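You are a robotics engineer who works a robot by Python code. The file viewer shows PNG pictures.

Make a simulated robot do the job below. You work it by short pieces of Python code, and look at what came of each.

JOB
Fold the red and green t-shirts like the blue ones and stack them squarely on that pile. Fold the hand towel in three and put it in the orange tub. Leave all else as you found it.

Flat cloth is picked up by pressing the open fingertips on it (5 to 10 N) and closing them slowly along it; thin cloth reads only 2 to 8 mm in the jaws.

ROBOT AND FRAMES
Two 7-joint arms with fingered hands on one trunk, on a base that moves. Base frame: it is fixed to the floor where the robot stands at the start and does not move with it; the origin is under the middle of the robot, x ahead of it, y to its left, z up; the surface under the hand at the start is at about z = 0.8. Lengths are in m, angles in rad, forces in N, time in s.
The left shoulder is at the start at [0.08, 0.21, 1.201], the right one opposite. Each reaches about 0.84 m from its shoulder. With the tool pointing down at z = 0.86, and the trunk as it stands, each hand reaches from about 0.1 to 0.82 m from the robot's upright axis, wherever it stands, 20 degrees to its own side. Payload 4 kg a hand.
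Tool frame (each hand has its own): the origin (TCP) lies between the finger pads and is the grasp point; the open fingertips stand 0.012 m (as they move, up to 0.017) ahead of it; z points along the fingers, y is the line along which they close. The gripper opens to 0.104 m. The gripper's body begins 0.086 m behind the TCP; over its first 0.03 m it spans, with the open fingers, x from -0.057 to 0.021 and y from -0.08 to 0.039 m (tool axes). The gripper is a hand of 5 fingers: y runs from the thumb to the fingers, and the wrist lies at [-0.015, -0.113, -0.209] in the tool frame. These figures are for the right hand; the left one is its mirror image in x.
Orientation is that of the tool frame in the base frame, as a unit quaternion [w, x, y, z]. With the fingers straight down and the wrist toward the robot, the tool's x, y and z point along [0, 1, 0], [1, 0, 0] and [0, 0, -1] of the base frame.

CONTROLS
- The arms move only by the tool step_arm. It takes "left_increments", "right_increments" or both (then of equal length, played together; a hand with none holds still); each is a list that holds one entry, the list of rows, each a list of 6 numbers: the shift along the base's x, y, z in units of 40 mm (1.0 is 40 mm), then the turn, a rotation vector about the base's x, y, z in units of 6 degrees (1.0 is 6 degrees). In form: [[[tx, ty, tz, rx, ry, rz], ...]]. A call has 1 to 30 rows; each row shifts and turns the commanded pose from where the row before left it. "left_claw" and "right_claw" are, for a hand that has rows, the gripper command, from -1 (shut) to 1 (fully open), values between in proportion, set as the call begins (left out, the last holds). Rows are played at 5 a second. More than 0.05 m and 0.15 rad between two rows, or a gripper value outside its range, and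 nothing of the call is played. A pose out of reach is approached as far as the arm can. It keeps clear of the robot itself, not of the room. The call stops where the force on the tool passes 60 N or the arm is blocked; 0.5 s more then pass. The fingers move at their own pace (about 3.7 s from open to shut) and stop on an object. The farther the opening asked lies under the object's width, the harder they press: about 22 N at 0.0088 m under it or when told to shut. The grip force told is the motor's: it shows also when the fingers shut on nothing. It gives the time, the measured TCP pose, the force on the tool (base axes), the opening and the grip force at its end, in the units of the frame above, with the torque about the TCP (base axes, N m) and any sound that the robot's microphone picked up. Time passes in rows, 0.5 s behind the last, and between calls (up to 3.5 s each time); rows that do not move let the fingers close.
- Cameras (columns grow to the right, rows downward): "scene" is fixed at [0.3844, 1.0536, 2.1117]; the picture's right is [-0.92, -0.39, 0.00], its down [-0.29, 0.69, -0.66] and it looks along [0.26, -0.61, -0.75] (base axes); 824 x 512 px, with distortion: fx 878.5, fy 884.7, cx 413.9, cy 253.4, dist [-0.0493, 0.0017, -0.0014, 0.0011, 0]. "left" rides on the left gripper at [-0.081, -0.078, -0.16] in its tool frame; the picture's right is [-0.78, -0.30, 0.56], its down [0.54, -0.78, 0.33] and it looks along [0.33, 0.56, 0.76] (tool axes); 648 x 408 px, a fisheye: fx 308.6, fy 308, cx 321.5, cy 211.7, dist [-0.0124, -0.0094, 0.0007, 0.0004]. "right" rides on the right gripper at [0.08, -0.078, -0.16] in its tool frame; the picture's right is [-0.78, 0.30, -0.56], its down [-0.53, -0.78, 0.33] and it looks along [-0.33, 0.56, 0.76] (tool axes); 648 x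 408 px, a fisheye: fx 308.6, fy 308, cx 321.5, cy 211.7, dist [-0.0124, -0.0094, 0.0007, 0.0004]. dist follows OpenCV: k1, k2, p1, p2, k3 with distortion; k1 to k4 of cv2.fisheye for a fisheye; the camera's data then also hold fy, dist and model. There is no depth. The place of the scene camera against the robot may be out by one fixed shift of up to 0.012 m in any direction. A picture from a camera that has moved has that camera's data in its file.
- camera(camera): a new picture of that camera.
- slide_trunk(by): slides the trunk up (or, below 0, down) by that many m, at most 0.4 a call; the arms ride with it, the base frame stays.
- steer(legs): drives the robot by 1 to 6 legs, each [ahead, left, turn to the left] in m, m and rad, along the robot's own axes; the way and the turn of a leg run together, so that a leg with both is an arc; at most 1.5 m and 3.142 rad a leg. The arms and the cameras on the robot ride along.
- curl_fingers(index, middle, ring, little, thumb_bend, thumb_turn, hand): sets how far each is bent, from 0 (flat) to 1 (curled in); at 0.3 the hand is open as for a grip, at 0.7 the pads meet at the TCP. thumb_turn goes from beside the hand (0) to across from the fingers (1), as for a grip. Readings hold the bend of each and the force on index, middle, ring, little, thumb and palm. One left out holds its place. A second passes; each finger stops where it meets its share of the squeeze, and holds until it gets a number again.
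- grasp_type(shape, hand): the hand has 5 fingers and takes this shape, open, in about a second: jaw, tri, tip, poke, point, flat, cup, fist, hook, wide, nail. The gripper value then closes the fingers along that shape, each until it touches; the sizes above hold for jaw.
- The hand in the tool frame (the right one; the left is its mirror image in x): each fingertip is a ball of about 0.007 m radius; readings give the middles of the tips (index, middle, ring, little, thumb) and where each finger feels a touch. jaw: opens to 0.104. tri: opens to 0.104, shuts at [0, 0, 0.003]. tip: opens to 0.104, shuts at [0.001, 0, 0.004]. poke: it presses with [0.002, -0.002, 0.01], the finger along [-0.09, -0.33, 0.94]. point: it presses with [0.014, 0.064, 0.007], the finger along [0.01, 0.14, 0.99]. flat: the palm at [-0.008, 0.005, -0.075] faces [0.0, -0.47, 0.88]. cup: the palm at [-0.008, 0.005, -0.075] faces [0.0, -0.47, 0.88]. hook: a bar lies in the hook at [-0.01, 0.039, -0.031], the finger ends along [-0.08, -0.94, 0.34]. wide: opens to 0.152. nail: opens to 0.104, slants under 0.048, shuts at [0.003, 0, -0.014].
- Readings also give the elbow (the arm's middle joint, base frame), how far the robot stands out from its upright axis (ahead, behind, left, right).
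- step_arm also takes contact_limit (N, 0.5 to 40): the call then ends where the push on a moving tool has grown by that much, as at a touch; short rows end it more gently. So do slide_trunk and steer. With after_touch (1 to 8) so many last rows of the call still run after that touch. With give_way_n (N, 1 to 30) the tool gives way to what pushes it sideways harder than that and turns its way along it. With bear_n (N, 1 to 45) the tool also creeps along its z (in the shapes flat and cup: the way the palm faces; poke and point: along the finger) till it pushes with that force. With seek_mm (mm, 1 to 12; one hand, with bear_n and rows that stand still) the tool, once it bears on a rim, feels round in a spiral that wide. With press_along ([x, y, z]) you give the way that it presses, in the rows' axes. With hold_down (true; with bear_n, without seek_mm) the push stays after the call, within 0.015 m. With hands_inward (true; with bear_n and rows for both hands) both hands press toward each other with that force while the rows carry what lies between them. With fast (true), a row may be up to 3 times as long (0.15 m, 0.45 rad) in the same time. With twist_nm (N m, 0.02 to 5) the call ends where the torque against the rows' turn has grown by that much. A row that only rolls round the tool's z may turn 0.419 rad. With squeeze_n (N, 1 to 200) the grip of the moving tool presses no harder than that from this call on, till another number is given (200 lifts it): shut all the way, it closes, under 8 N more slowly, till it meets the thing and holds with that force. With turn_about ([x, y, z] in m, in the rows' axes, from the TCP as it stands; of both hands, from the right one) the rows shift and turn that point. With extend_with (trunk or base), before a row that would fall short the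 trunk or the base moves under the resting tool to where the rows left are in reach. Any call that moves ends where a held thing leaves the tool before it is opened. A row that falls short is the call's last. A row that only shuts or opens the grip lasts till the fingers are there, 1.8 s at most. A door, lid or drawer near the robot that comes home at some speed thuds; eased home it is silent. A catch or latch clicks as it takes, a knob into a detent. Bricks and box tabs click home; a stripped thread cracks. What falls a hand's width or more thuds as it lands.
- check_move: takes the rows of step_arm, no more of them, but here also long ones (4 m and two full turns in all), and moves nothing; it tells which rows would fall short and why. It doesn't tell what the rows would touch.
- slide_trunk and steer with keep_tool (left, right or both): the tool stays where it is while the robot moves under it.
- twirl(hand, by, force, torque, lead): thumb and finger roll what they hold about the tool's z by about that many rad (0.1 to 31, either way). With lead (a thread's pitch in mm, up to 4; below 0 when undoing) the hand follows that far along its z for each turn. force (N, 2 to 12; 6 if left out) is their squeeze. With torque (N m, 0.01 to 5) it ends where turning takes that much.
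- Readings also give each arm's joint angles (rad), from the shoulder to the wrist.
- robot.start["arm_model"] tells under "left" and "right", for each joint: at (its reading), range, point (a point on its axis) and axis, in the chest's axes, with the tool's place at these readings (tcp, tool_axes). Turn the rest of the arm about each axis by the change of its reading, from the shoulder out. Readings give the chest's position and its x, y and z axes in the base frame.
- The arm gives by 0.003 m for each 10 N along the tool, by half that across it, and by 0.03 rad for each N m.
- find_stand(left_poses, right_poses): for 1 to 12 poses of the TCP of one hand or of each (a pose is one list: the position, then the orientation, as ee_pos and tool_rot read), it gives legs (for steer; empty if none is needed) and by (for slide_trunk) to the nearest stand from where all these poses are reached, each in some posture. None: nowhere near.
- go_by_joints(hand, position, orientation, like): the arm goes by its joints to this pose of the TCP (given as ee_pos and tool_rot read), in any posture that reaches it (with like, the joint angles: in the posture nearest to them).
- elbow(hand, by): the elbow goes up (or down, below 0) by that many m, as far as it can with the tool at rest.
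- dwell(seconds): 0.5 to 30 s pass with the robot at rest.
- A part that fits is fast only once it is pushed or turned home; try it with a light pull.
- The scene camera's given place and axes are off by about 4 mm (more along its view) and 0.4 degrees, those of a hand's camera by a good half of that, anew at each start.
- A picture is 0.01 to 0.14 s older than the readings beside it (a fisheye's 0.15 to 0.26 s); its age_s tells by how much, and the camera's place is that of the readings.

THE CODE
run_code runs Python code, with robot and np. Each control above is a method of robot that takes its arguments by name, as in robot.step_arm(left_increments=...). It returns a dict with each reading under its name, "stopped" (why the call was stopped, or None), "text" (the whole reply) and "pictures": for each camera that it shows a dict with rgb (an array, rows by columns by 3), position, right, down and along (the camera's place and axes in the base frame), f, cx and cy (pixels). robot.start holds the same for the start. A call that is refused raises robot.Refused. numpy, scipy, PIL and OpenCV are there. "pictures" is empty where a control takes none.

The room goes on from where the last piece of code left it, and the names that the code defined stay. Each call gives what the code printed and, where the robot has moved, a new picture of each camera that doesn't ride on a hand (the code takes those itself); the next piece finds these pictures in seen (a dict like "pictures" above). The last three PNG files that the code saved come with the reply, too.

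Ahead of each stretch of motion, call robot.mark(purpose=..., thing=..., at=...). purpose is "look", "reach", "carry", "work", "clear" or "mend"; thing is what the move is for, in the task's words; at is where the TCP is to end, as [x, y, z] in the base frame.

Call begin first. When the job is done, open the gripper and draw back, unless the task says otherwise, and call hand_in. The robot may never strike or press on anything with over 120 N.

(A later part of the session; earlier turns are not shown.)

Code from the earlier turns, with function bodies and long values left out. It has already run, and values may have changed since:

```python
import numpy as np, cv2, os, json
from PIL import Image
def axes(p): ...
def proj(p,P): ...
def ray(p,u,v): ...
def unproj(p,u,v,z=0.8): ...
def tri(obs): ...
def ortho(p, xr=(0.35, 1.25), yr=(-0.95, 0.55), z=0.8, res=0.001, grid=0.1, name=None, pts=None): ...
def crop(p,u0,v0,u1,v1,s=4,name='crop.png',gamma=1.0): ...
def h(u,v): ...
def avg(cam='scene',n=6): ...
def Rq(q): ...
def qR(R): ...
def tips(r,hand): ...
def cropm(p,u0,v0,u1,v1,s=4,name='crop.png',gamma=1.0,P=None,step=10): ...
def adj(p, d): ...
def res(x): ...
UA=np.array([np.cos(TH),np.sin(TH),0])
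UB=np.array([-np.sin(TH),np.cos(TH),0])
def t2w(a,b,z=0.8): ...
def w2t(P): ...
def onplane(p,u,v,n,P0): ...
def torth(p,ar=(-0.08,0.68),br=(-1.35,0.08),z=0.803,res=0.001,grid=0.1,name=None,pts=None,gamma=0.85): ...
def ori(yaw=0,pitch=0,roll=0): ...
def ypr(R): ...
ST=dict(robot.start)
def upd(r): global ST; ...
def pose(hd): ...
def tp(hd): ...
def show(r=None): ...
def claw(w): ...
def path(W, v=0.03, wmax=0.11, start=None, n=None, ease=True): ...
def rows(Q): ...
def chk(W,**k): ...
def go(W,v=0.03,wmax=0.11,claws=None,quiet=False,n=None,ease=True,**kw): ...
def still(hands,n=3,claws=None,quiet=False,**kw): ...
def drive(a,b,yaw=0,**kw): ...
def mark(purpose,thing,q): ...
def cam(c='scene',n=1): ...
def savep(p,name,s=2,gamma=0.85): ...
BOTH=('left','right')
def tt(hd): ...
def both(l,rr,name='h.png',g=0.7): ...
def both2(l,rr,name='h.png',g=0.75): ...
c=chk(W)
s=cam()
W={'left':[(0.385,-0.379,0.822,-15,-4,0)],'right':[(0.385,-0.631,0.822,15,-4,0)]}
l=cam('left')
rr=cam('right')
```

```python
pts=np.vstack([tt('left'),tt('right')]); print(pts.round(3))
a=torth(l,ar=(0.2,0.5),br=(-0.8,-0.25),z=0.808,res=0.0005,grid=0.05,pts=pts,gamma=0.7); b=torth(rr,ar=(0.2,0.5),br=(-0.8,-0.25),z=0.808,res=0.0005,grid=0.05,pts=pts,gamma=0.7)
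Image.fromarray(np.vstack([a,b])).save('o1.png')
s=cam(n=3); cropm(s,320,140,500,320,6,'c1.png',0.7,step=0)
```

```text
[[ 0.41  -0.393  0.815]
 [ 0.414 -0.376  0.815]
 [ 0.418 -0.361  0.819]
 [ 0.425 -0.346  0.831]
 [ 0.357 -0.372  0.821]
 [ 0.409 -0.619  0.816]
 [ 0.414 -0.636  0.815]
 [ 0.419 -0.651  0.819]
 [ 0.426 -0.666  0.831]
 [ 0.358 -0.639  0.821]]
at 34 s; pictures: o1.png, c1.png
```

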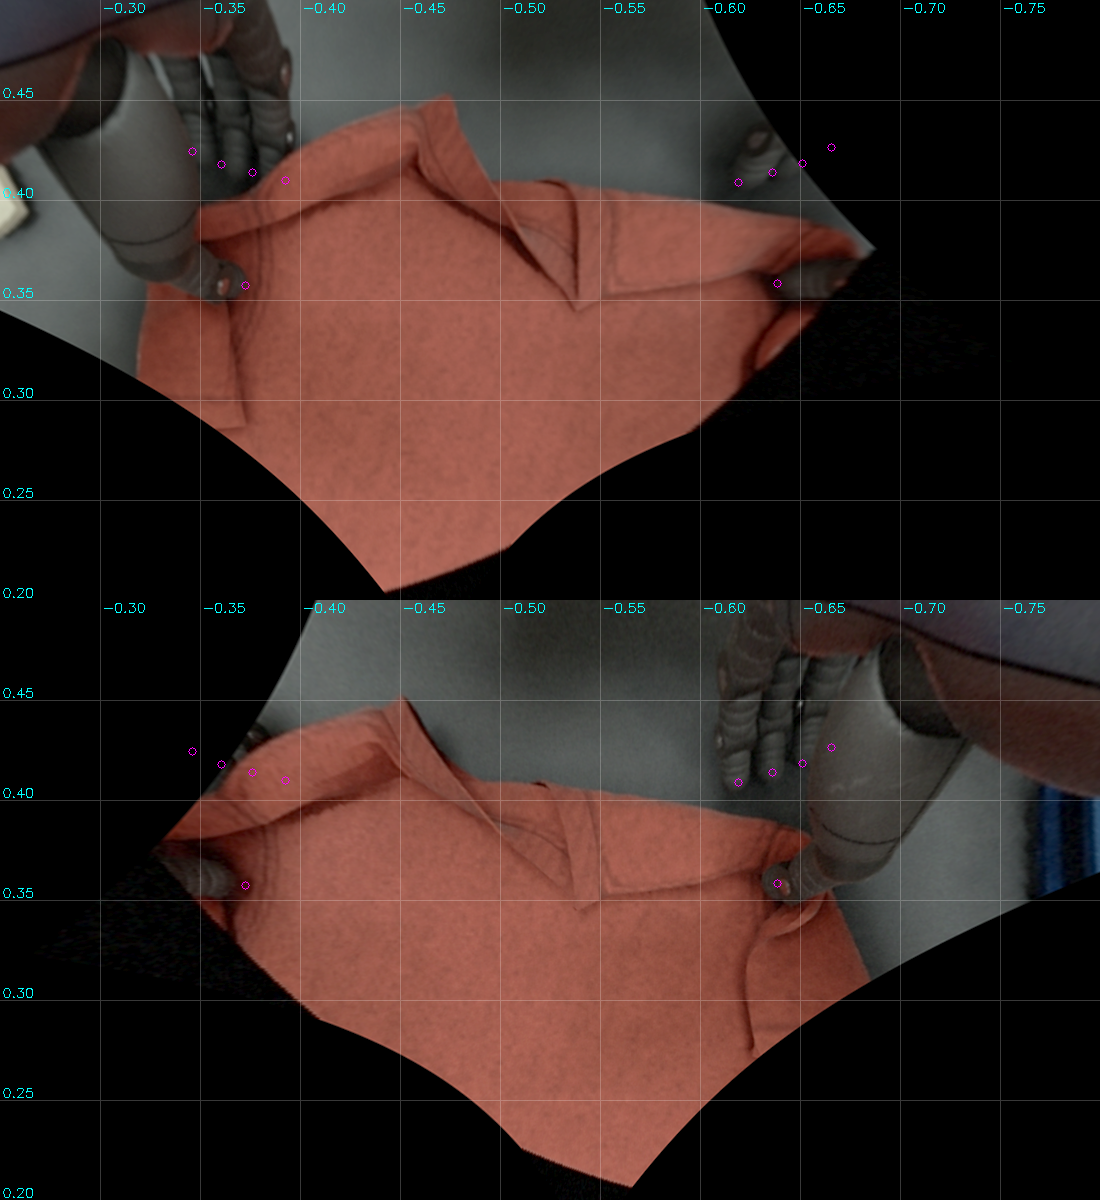

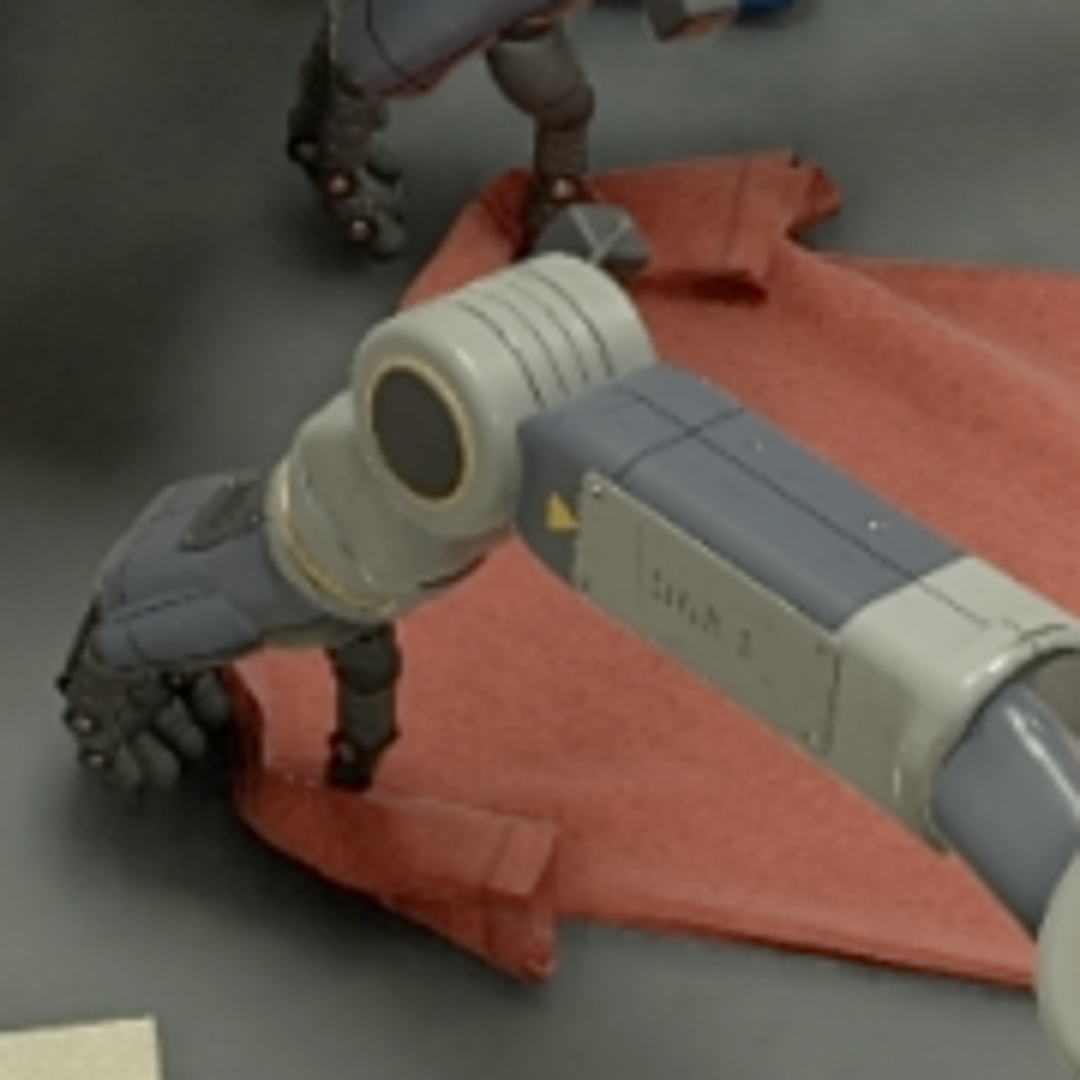

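```python
W={'left':[(0.40,-0.372,0.819,-15,4,0),(0.445,-0.335,0.820,-15,6,0)],'right':[(0.40,-0.638,0.819,15,4,0),(0.445,-0.675,0.820,15,6,0)]}
chk(W)
mark('work','red t-shirt',(0.445,-0.505,0.82))
r=go(W,v=0.012)
l=cam('left'); rr=cam('right'); both2(l,rr)
s=cam(n=2); cropm(s,300,120,500,320,5,'c1.png',0.7,step=0)
```

```text
4 rows: every row is in reach
left fingertips at the last pose, as now bent (base frame): [[1.002, 0.098, 0.819], [1.003, 0.115, 0.819], [1.004, 0.13, 0.823], [1.006, 0.146, 0.835], [0.947, 0.108, 0.814]]
right fingertips at the last pose, as now bent (base frame): [[1.055, -0.213, 0.819], [1.062, -0.228, 0.819], [1.069, -0.244, 0.823], [1.077, -0.257, 0.835], [1.008, -0.241, 0.814]]
stopped: None t 35.7
left [ 0.4461 -0.3347  0.8205] [-15.    6.2   0.3] F [0.4, -0.7, -0.3] open 0.0412 grip 0.1 ff [0.1, 0.0, 0.0, 0.0, 0.0, 0.0] elb [ 0.05 -0.15  1.05]
right [ 0.4449 -0.6749  0.82  ] [14.8  5.7  0.2] F [-0.8, 0.1, -0.3] open 0.04 grip 0.1 ff [0.0, 0.0, 0.0, 0.1, 0.0, 0.1] elb [ 0.05 -0.86  1.05]
base [-0.249 -0.51 ] 0.1 chest z 1.2003
at 37 s; pictures: scene, h.png, c1.png
```

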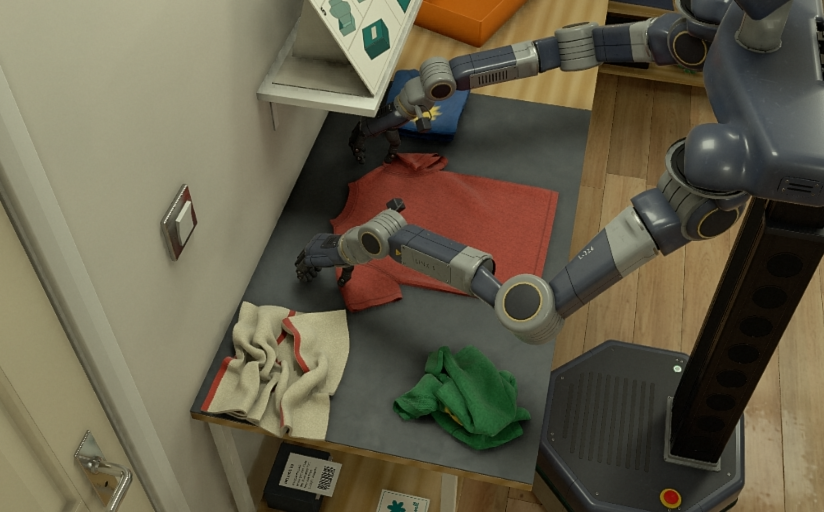

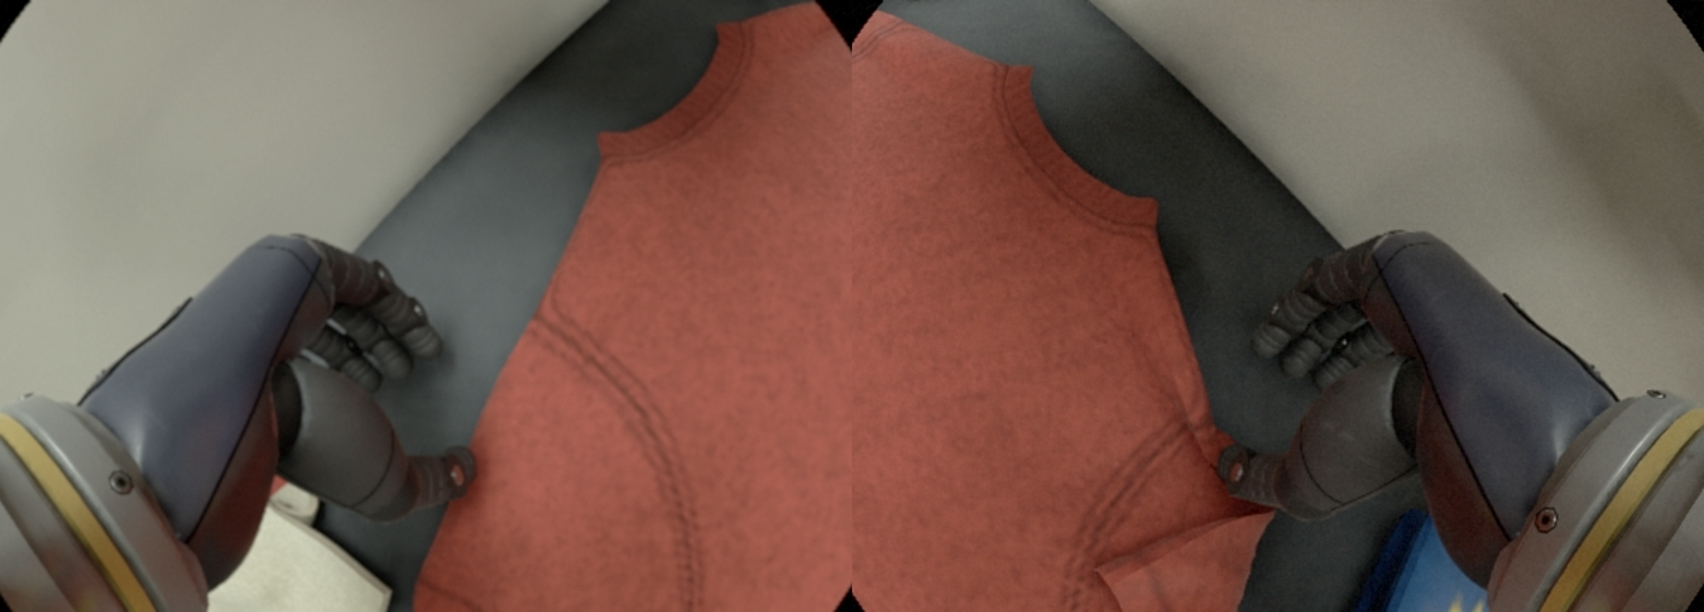

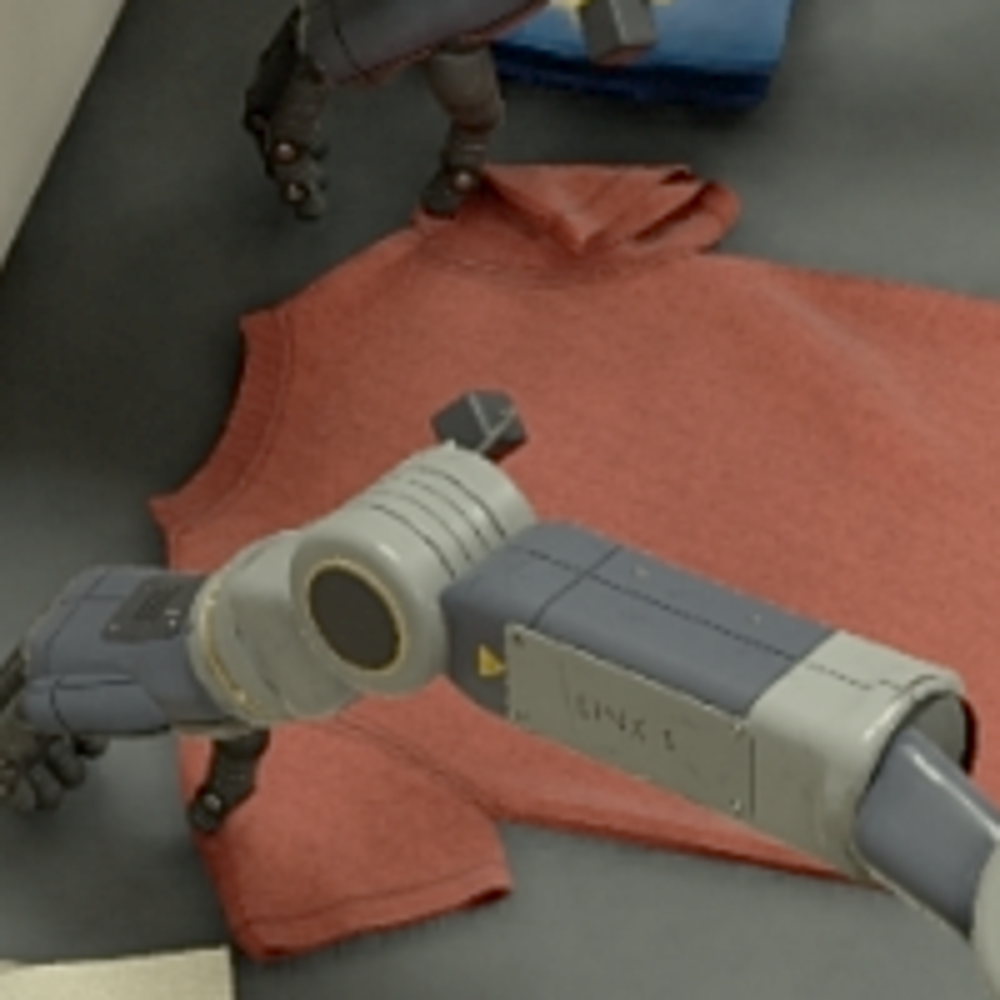

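```python
pts=np.vstack([tt('left'),tt('right')]); print(pts.round(3))
a=torth(s,ar=(0.0,0.55),br=(-0.85,-0.2),z=0.804,res=0.0006,grid=0.05,pts=pts,gamma=0.7,name='o1.png'); b=torth(rr,ar=(0.2,0.55),br=(-0.85,-0.35),z=0.808,res=0.0005,grid=0.05,pts=pts,gamma=0.7,name='o2.png')
```

```text
[[ 0.472 -0.348  0.819]
 [ 0.476 -0.332  0.82 ]
 [ 0.479 -0.316  0.823]
 [ 0.483 -0.301  0.836]
 [ 0.419 -0.328  0.815]
 [ 0.469 -0.662  0.819]
 [ 0.474 -0.679  0.818]
 [ 0.478 -0.695  0.822]
 [ 0.484 -0.71   0.834]
 [ 0.419 -0.682  0.814]]
at 37 s; pictures: o1.png, o2.png
```

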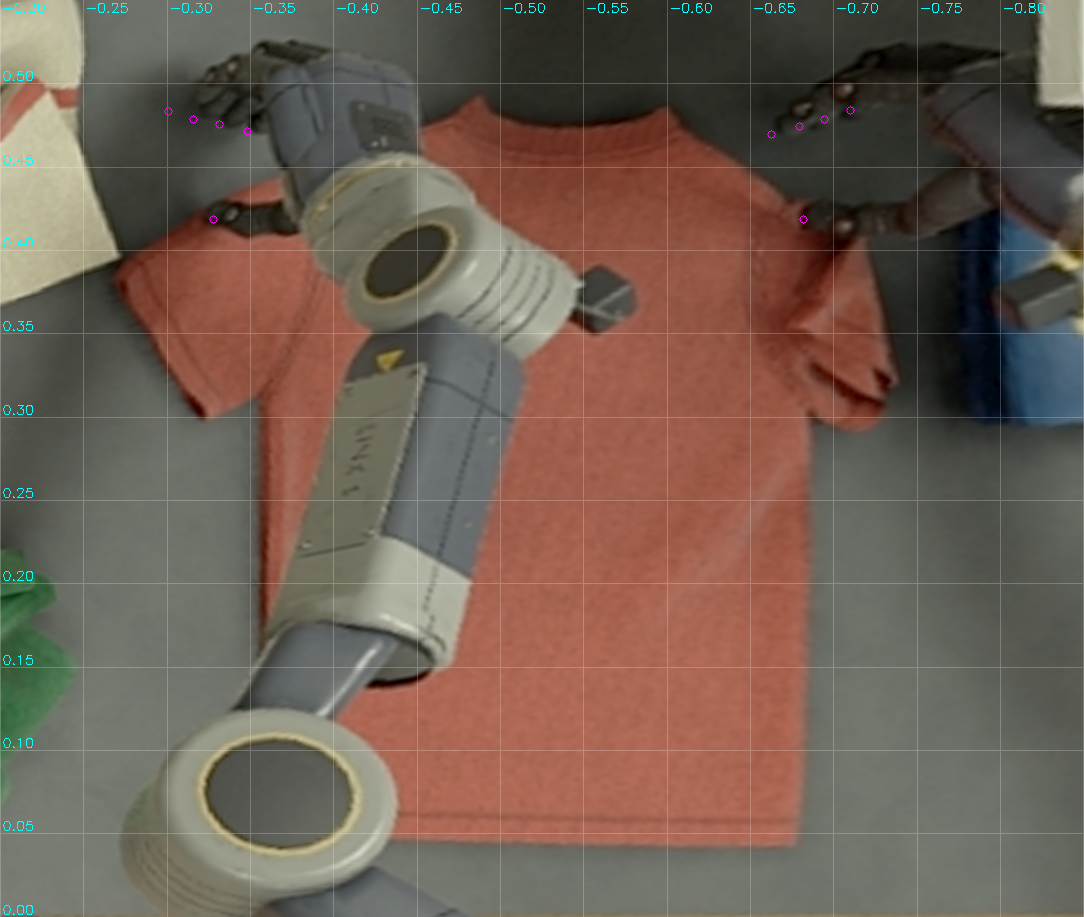

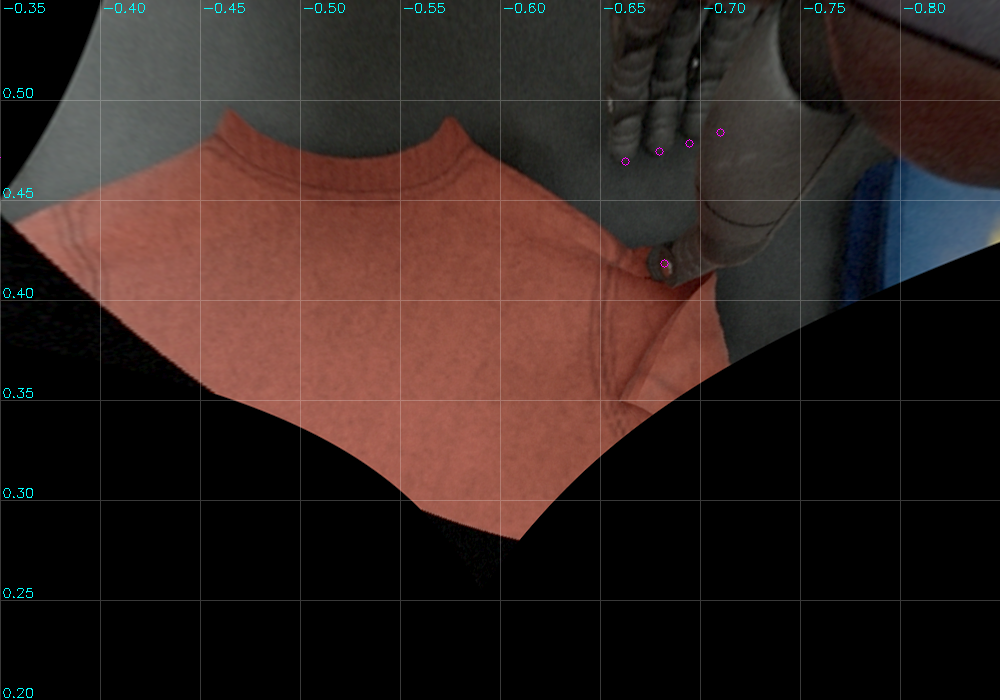

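```python
SPH=[((-0.015,-0.113,-0.209),0.065),((-0.015,-0.071,-0.153),0.048),((-0.018,-0.03,-0.11),0.045),((-0.018,0.01,-0.09),0.04),((0.08,-0.078,-0.165),0.03),((-0.015,0.04,-0.05),0.03),((0,-0.05,-0.06),0.02)]
def spheres(hd,q):
    C=np.array([c for c,_ in SPH]); 
    if hd=='left': C=C*[-1,1,1]
    return w2t(t2w(*q[:3])+ori(*q[3:]).apply(C)),np.array([r_ for _,r_ in SPH])
def boxd(C,lo,hi): return np.linalg.norm(np.maximum(np.maximum(lo-C,C-hi),0),axis=1)
def clear(W,**k):
    P=path(W,**k); out={}
    for hd,Q in P.items():
        m=[9,9,9]
        for q in Q:
            C,rad=spheres(hd,q)
            m[0]=min(m[0],(boxd(C,np.array([0.38,-0.95,1.095]),np.array([0.62,-0.478,1.42]))-rad).min())
            m[1]=min(m[1],(0.6-C[:,0]-rad).min()); m[2]=min(m[2],(C[:,2]-rad-0.8).min())
        out[hd]=dict(shelf=round(m[0],3),wall=round(m[1],3),table=round(m[2],3))
    if len(P)==2:
        d=9
        for ql,qr in zip(P['left'],P['right']):
            A,ra=spheres('left',ql); B,rb=spheres('right',qr)
            d=min(d,(np.linalg.norm(A[:,None]-B[None],axis=2)-ra[:,None]-rb[None]).min())
        out['hands']=round(d,3)
    print('clear',out); return out
def chk(W,**k):
    clear(W,**k); P=path(W,**k)
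    n=len(next(iter(P.values())))-1
    if n>30:
        idx=np.linspace(0,n,31).round().astype(int); P={hd:Q[idx] for hd,Q in P.items()}
    r=robot.check_move(**{hd+'_increments':[rows(Q)] for hd,Q in P.items()})
    txt='\n'.join(x for x in r['text'].split('\n') if 'fingertips at the last' not in x); print(n,'rows:',txt); return 'every row is in reach' in r['text']
def bytip(hd,i,a,b,z,yaw,pitch=0,roll=0):
    t_=np.array(ST[hd+'_fingertips'][i]); p=w2t(t2w(a,b,z)-ori(yaw,pitch,roll).apply(t_)); return (*p,yaw,pitch,roll)
W={'right':[bytip('right',4,0.402,-0.684,0.8145,20,12),bytip('right',4,0.387,-0.715,0.8145,28,18),bytip('right',4,0.376,-0.750,0.8145,32,20)]}
ok=chk(W,v=0.012)
mark('work','red t-shirt',W['right'][-1])
if ok: r=go(W,v=0.012)
print(tt('right').round(3))
rr=cam('right'); s=cam(n=2); cropm(s,330,110,490,230,6,'c1.png',0.7,step=0); savep(rr,'r.png',2,0.7)
```

```text
clear {'right': {'shelf': np.float64(0.034), 'wall': np.float64(0.088), 'table': np.float64(0.044)}}
9 rows: every row is in reach
stopped: None t 38.7
left [ 0.4458 -0.335   0.8206] [-14.8   6.2   0.4] F [-0.5, 0.1, -0.5] open 0.0412 grip 0.0 ff [0.0, 0.0, 0.0, 0.1, 0.1, 0.0] elb [ 0.05 -0.15  1.05]
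right [ 0.3968 -0.7375  0.8268] [31.9 20.2  0.2] F [-0.8, 0.2, -1.5] open 0.04 grip 0.0 ff [0.0, 0.0, 0.0, 0.0, 0.0, 0.0] elb [-0.04 -0.92  1.02]
base [-0.249 -0.51 ] 0.1 chest z 1.2007
[[ 0.416 -0.719  0.832]
 [ 0.426 -0.733  0.832]
 [ 0.433 -0.747  0.836]
 [ 0.441 -0.762  0.848]
 [ 0.376 -0.751  0.815]]
at 39 s; pictures: scene, c1.png, r.png
```

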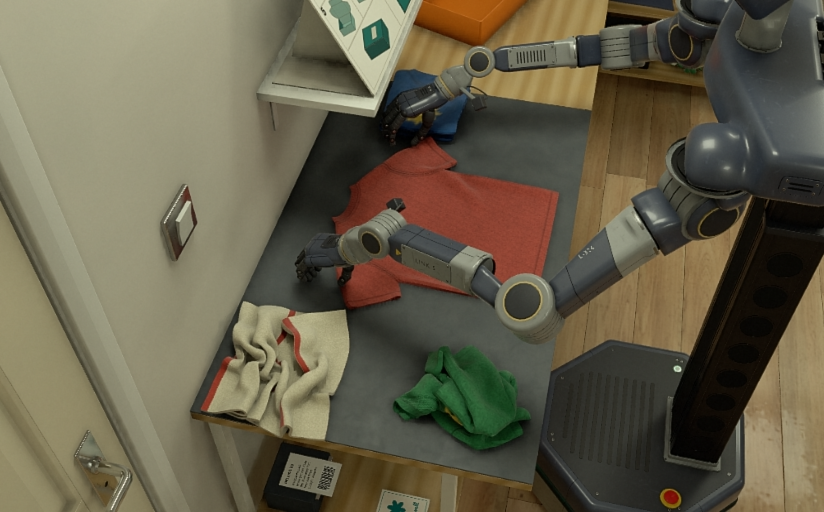

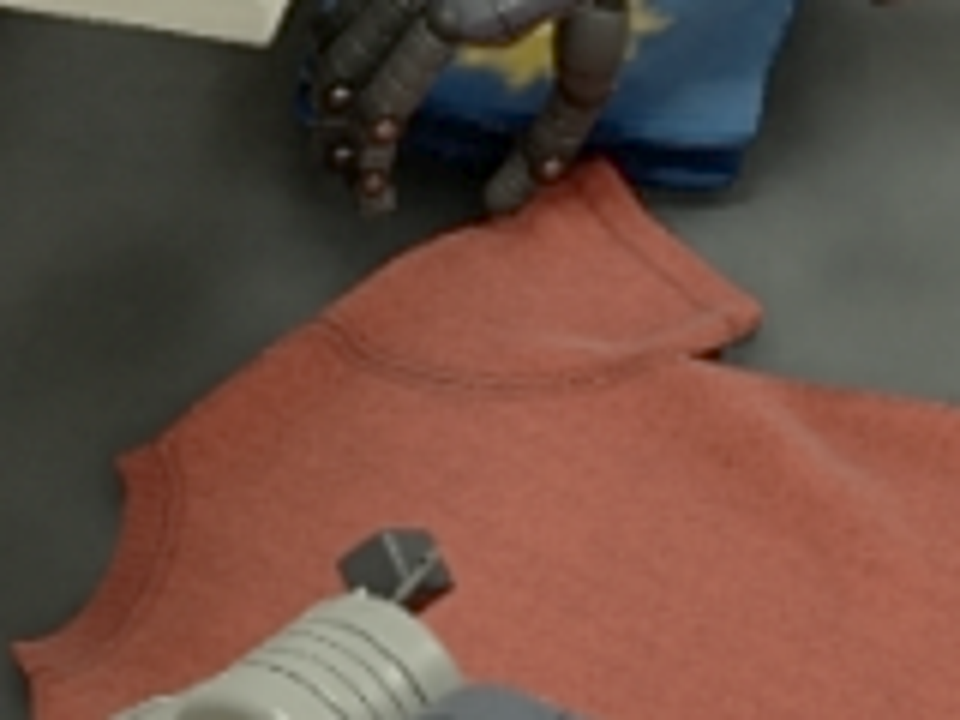

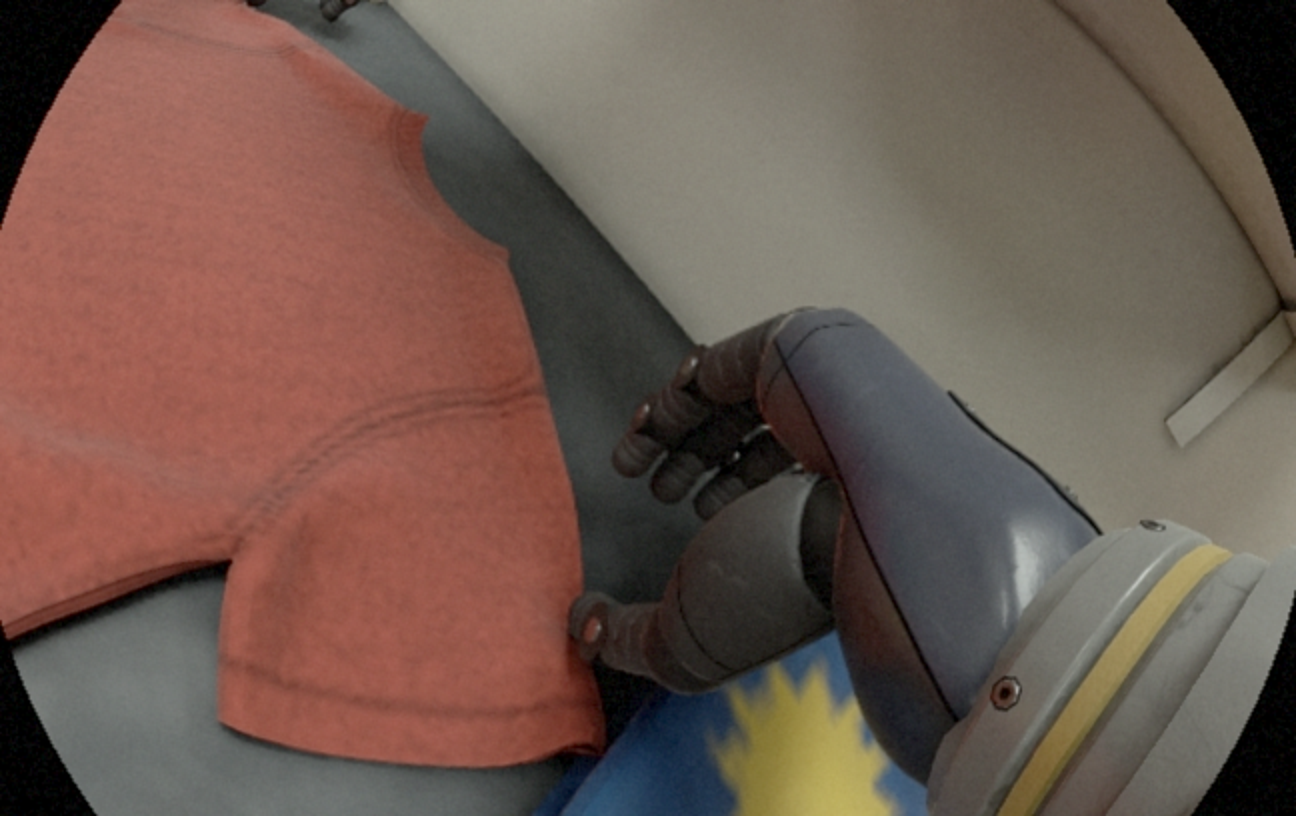

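```python
pts=np.vstack([tt('left'),tt('right')])
a=torth(s,ar=(0.0,0.55),br=(-0.85,-0.2),z=0.804,res=0.0006,grid=0.05,pts=pts,gamma=0.7,name='o1.png'); b=torth(rr,ar=(0.2,0.55),br=(-0.85,-0.35),z=0.806,res=0.0005,grid=0.05,pts=pts,gamma=0.7,name='o2.png')
```

```text
at 39 s; pictures: o1.png, o2.png
```

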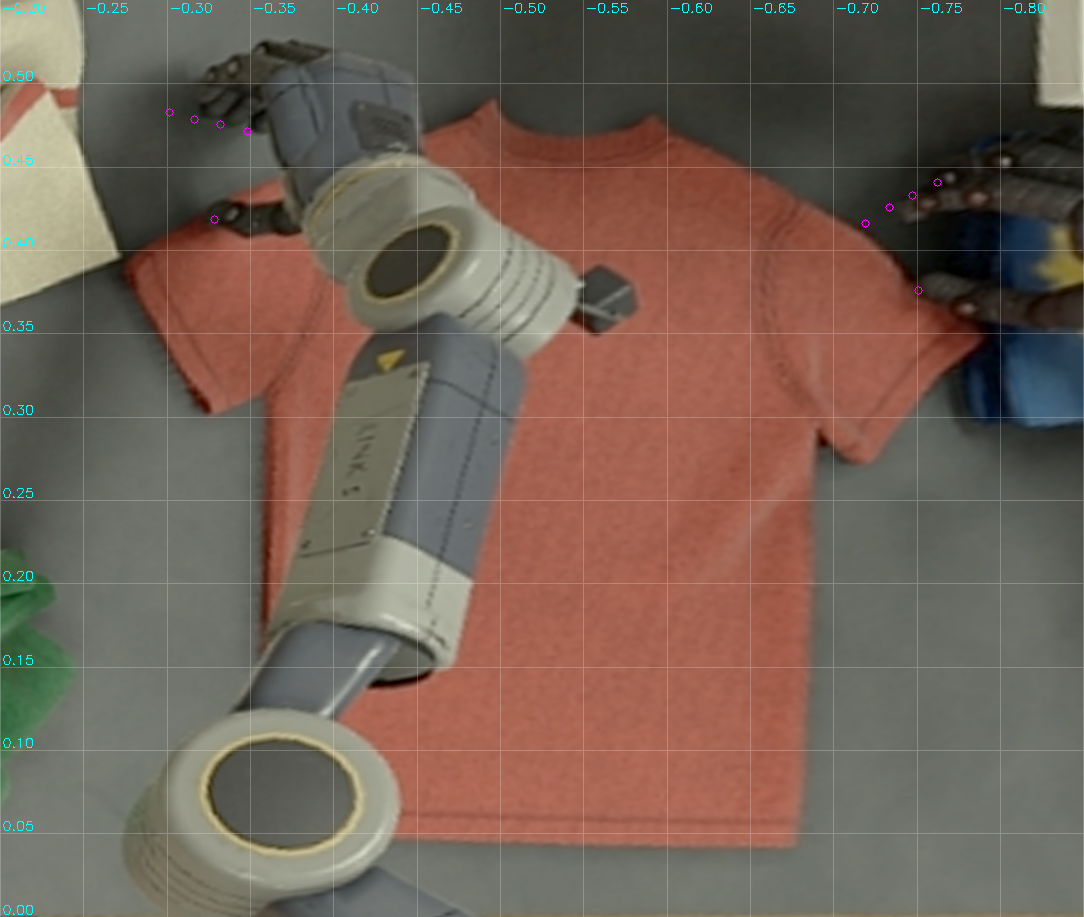

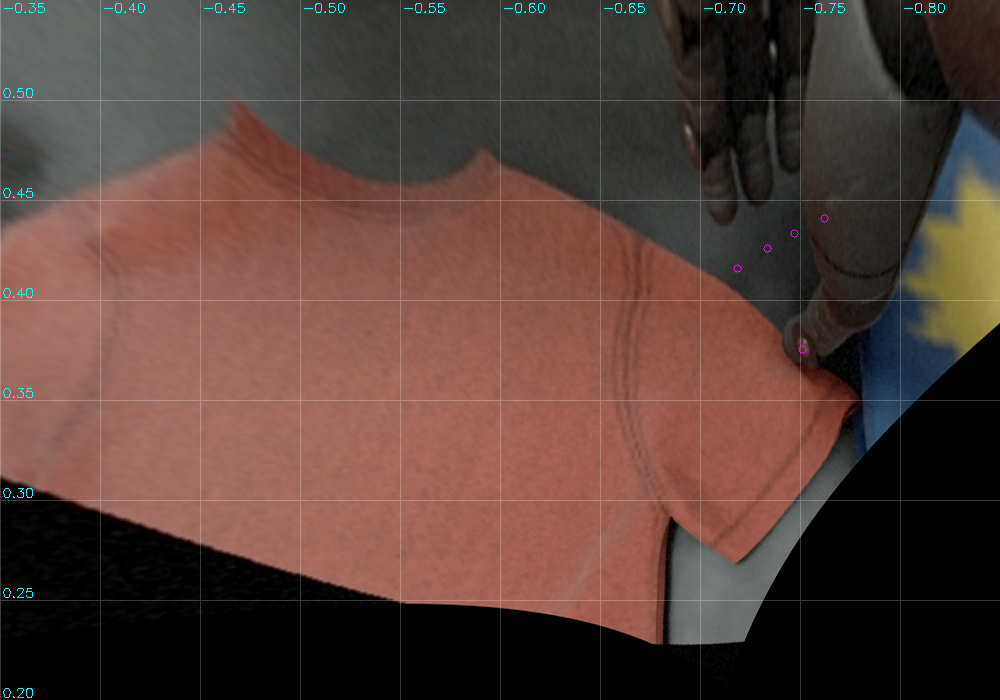

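```python
def ydir(yaw): return np.array([np.cos(np.radians(yaw)),np.sin(np.radians(yaw))])
w0=0.028
gr=np.array([0.315,-0.747])+ydir(72)*(w0/2+0.007)
gl=np.array([0.056,-0.681])-ydir(-88)*(w0/2+0.007)
W={'left':[(0.39,-0.37,0.87,-25,6,0),(0.15,-0.58,0.875,-70,2,0),(*gl,0.828,-88,0,0)],
   'right':[(0.385,-0.733,0.845,38,17,0),(0.345,-0.727,0.85,62,6,0),(*gr,0.828,72,0,0)]}
ok=chk(W,v=0.035); print(gl,gr)
mark('reach','red t-shirt',(*gl,0.813))
if ok: r=go(W,v=0.035,claws={'left':claw(w0),'right':claw(w0)})
def look(ar,br,z=0.804,res=0.0005,cams=('left','right'),name='o1.png',stack='h'):
    pts=np.vstack([tt('left'),tt('right')]); ims=[]
    for i,c in enumerate(cams):
        A=ar[i] if isinstance(ar,list) else ar; B=br[i] if isinstance(br,list) else br
        ims.append(torth(cam(c),ar=A,br=B,z=z,res=res,grid=0.05,pts=pts,gamma=0.7))
    if stack=='h':
        n=min(i.shape[0] for i in ims); im=np.hstack([i[:n] for i in ims])
    else:
        n=min(i.shape[1] for i in ims); im=np.vstack([i[:,:n] for i in ims])
    Image.fromarray(im).save(name)
look([(-0.03,0.27),(0.2,0.5)],[(-0.8,-0.45),(-0.85,-0.5)])
```

```text
clear {'left': {'shelf': np.float64(0.113), 'wall': np.float64(0.087), 'table': np.float64(0.045)}, 'right': {'shelf': np.float64(0.03), 'wall': np.float64(0.148), 'table': np.float64(0.046)}, 'hands': np.float64(0.121)}
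18 rows: every row is in reach
[ 0.05526711 -0.66001279] [ 0.32148936 -0.72702781]
stopped: None t 43.4
left [ 0.0551 -0.6593  0.8277] [-88.2  -0.3  -0.2] F [-0.1, 0.9, 0.0] open 0.027 grip 0.1 ff [0.0, 0.0, 0.0, 0.0, 0.0, 0.1] elb [ 0.08 -0.24  1.03]
right [ 0.322  -0.7262  0.8278] [72.1  0.2 -0.2] F [-0.7, 0.9, -0.3] open 0.0267 grip 0.0 ff [0.0, 0.0, 0.0, 0.0, 0.0, 0.0] elb [ 0.01 -0.92  1.07]
base [-0.249 -0.51 ] 0.1 chest z 1.2001
at 43 s; pictures: scene, o1.png
```

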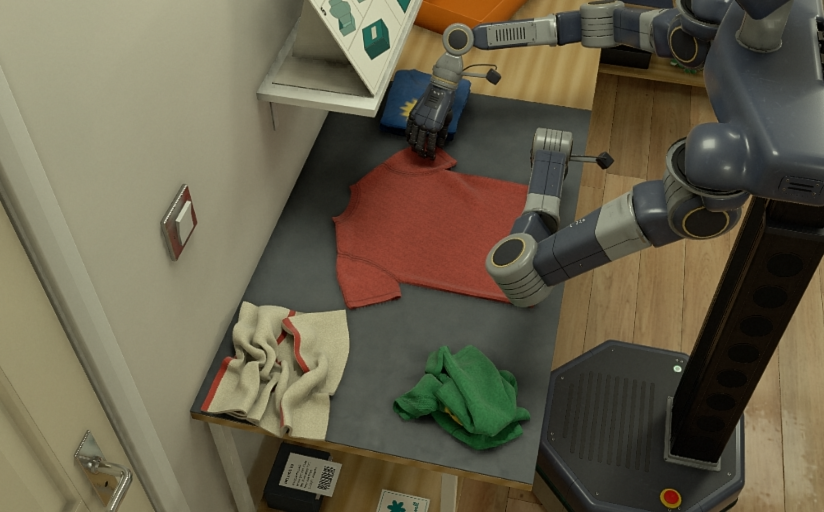

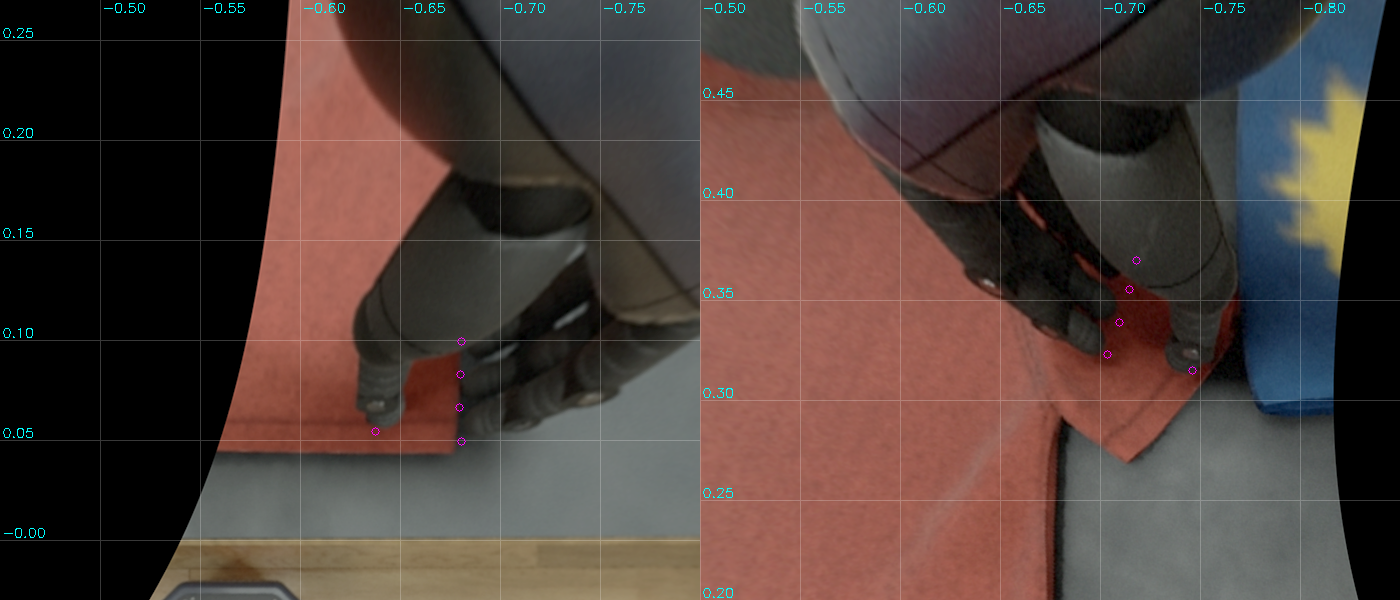

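```python
def press(hands,zt=0.816,N=7,d=None,n=4):
    a={}
    for hd in hands:
        z=zt[hd] if isinstance(zt,dict) else zt
        dz=(z-tp(hd)[2])/0.04; s_=np.zeros(3)
        if d and hd in d: s_=(d[hd][0]*UA+d[hd][1]*UB)/0.04
        a[hd+'_increments']=[[[float(s_[0]),float(s_[1]),dz*0.55,0,0,0],[0,0,dz*0.45,0,0,0]]+[[0]*6]*n]
    return upd(robot.step_arm(**a,bear_n=N))
def pinch(keep,N=7,**kw):
    # keep: {hand: +1 fingers stay, -1 thumb stays, 0 both move}
    a={}; n=max(int(np.ceil(ST[hd+'_opening']/0.0056)) for hd in keep)
    for hd,k in keep.items():
        y=pose(hd)[1].apply([0,1,0]); y[2]=0; y/=np.linalg.norm(y); w=ST[hd+'_opening']; m=max(1,int(np.ceil(w/0.0056)))
        st_=k*y*w/2/m/0.04
        a[hd+'_increments']=[[[float(st_[0]),float(st_[1]),0,0,0,0]]*m+[[0]*6]*(n-m+2)]; a[hd+'_claw']=-1
    r=upd(robot.step_arm(**a,bear_n=N,**kw)); show(r); return r
mark('reach','red t-shirt',(*gl,0.813))
r=press(BOTH,d={'left':(0,0.002)}); show(r)
r=pinch({'left':-1,'right':1})
l=cam('left'); rr=cam('right'); both(l,rr)
```

```text
stopped: None t 45.1
left [ 0.055  -0.6576  0.8136] [-88.2  -0.1   0. ] F [1.4, 1.0, 8.1] open 0.0267 grip 0.1 ff [0.0, 0.0, 0.0, 0.1, 0.0, 0.0] elb [ 0.07 -0.24  1.03]
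right [ 0.3218 -0.7258  0.8132] [72.1  0.  -0.3] F [-0.5, -0.8, 6.5] open 0.0279 grip 0.1 ff [0.0, 0.1, 0.1, 0.0, 0.1, 0.0] elb [ 0.01 -0.92  1.06]
base [-0.249 -0.51 ] 0.1 chest z 1.2001
stopped: None t 47.0
left [ 0.0549 -0.6437  0.8139] [-88.   -0.1  -0.1] F [-0.1, 1.5, 5.6] open 0.0 grip 21.6 ff [0.0, 0.0, 0.0, 0.0, 0.0, 0.0] elb [ 0.06 -0.23  1.03]
right [ 0.3261 -0.7131  0.8135] [72.1  0.1 -0.3] F [-1.4, -0.9, 7.1] open 0.0 grip 22.3 ff [0.0, 0.0, 0.1, 0.0, 0.0, 0.1] elb [ 0.02 -0.91  1.06]
base [-0.249 -0.51 ] 0.1 chest z 1.2001
at 47 s; pictures: scene, h.png
```

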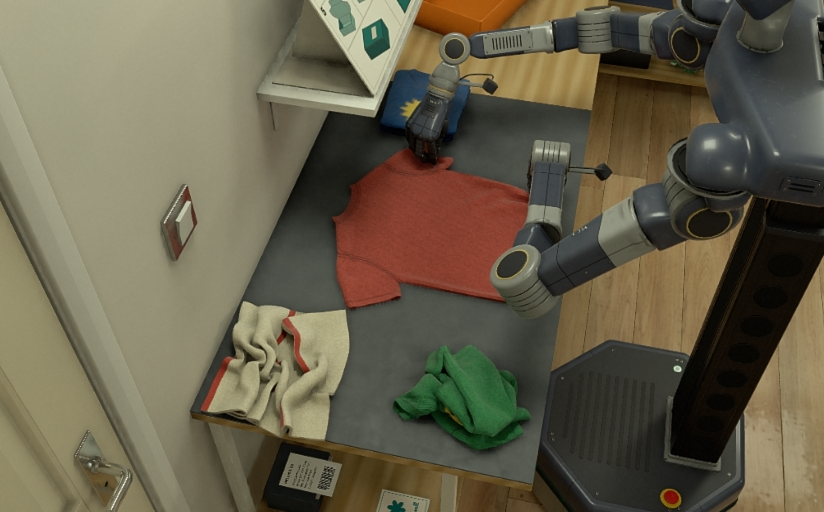

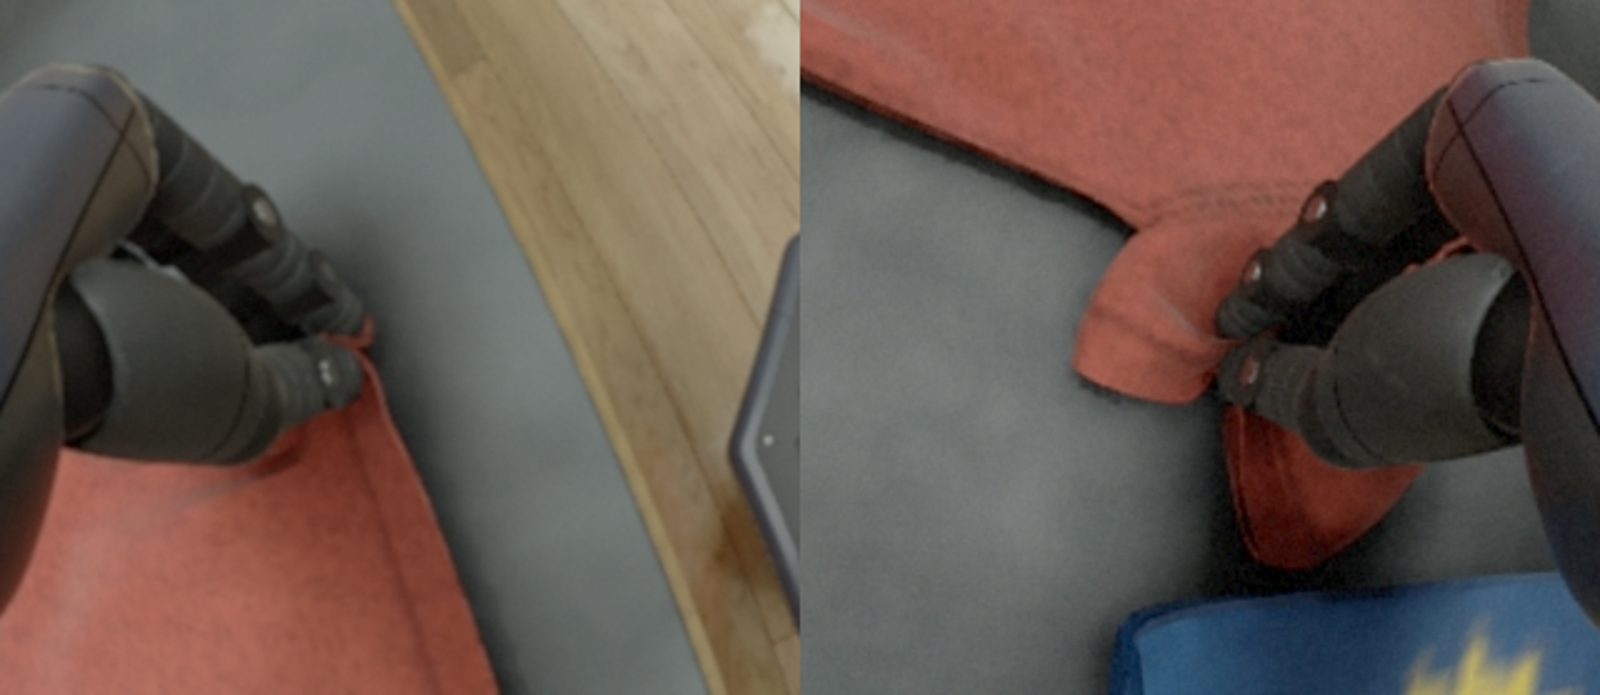

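```python
W={'left':[(0.055,-0.632,0.835,-88,8,0),(0.055,-0.603,0.848,-88,20,0),(0.055,-0.578,0.840,-88,30,0),(0.055,-0.566,0.828,-88,35,0)],
   'right':[(0.324,-0.688,0.862,76,0,12),(0.322,-0.62,0.893,84,0,22),(0.32,-0.555,0.868,92,-5,20),(0.318,-0.525,0.830,98,-8,12)]}
# roll sign: lean the right wrist toward the robot
for sgn in (1,-1): print(sgn,spheres('right',(0.322,-0.62,0.893,84,0,22*sgn))[0][0].round(3))
```

```text
1 [ 0.402 -0.742  1.081]
-1 [ 0.246 -0.726  1.092]
at 47 s; pictures: none, as the robot has not moved
```

```python
W['right']=[(*q[:5],-q[5]) for q in W['right']]
ok=chk(W,v=0.018,wmax=0.08)
mark('work','red t-shirt',W['right'][-1])
if ok: r=go(W,v=0.018,wmax=0.08)
l=cam('left'); rr=cam('right'); both2(l,rr)
s=cam(n=2); torth(s,ar=(0.0,0.55),br=(-0.85,-0.2),z=0.806,res=0.0006,grid=0.05,gamma=0.7,name='o1.png')
```

```text
clear {'left': {'shelf': np.float64(0.257), 'wall': np.float64(0.469), 'table': np.float64(0.028)}, 'right': {'shelf': np.float64(0.025), 'wall': np.float64(0.214), 'table': np.float64(0.034)}, 'hands': np.float64(0.096)}
16 rows: every row is in reach
stopped: None t 51.7
left [ 0.0547 -0.5655  0.8254] [-88.2  35.1  -0.1] F [0.3, -0.7, 0.5] open 0.0 grip 22.3 ff [0.1, 0.1, 0.2, 0.1, 0.0, 0.0] elb [-0.11 -0.11  0.98]
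right [ 0.3177 -0.5242  0.8266] [ 98.   -8.  -11.8] F [-2.1, 0.9, 0.2] open 0.0 grip 21.6 ff [0.0, 0.1, 0.0, 0.0, 0.1, 0.0] elb [ 0.08 -0.82  1.08]
base [-0.249 -0.51 ] 0.1 chest z 1.2007
at 52 s; pictures: scene, h.png, o1.png
```

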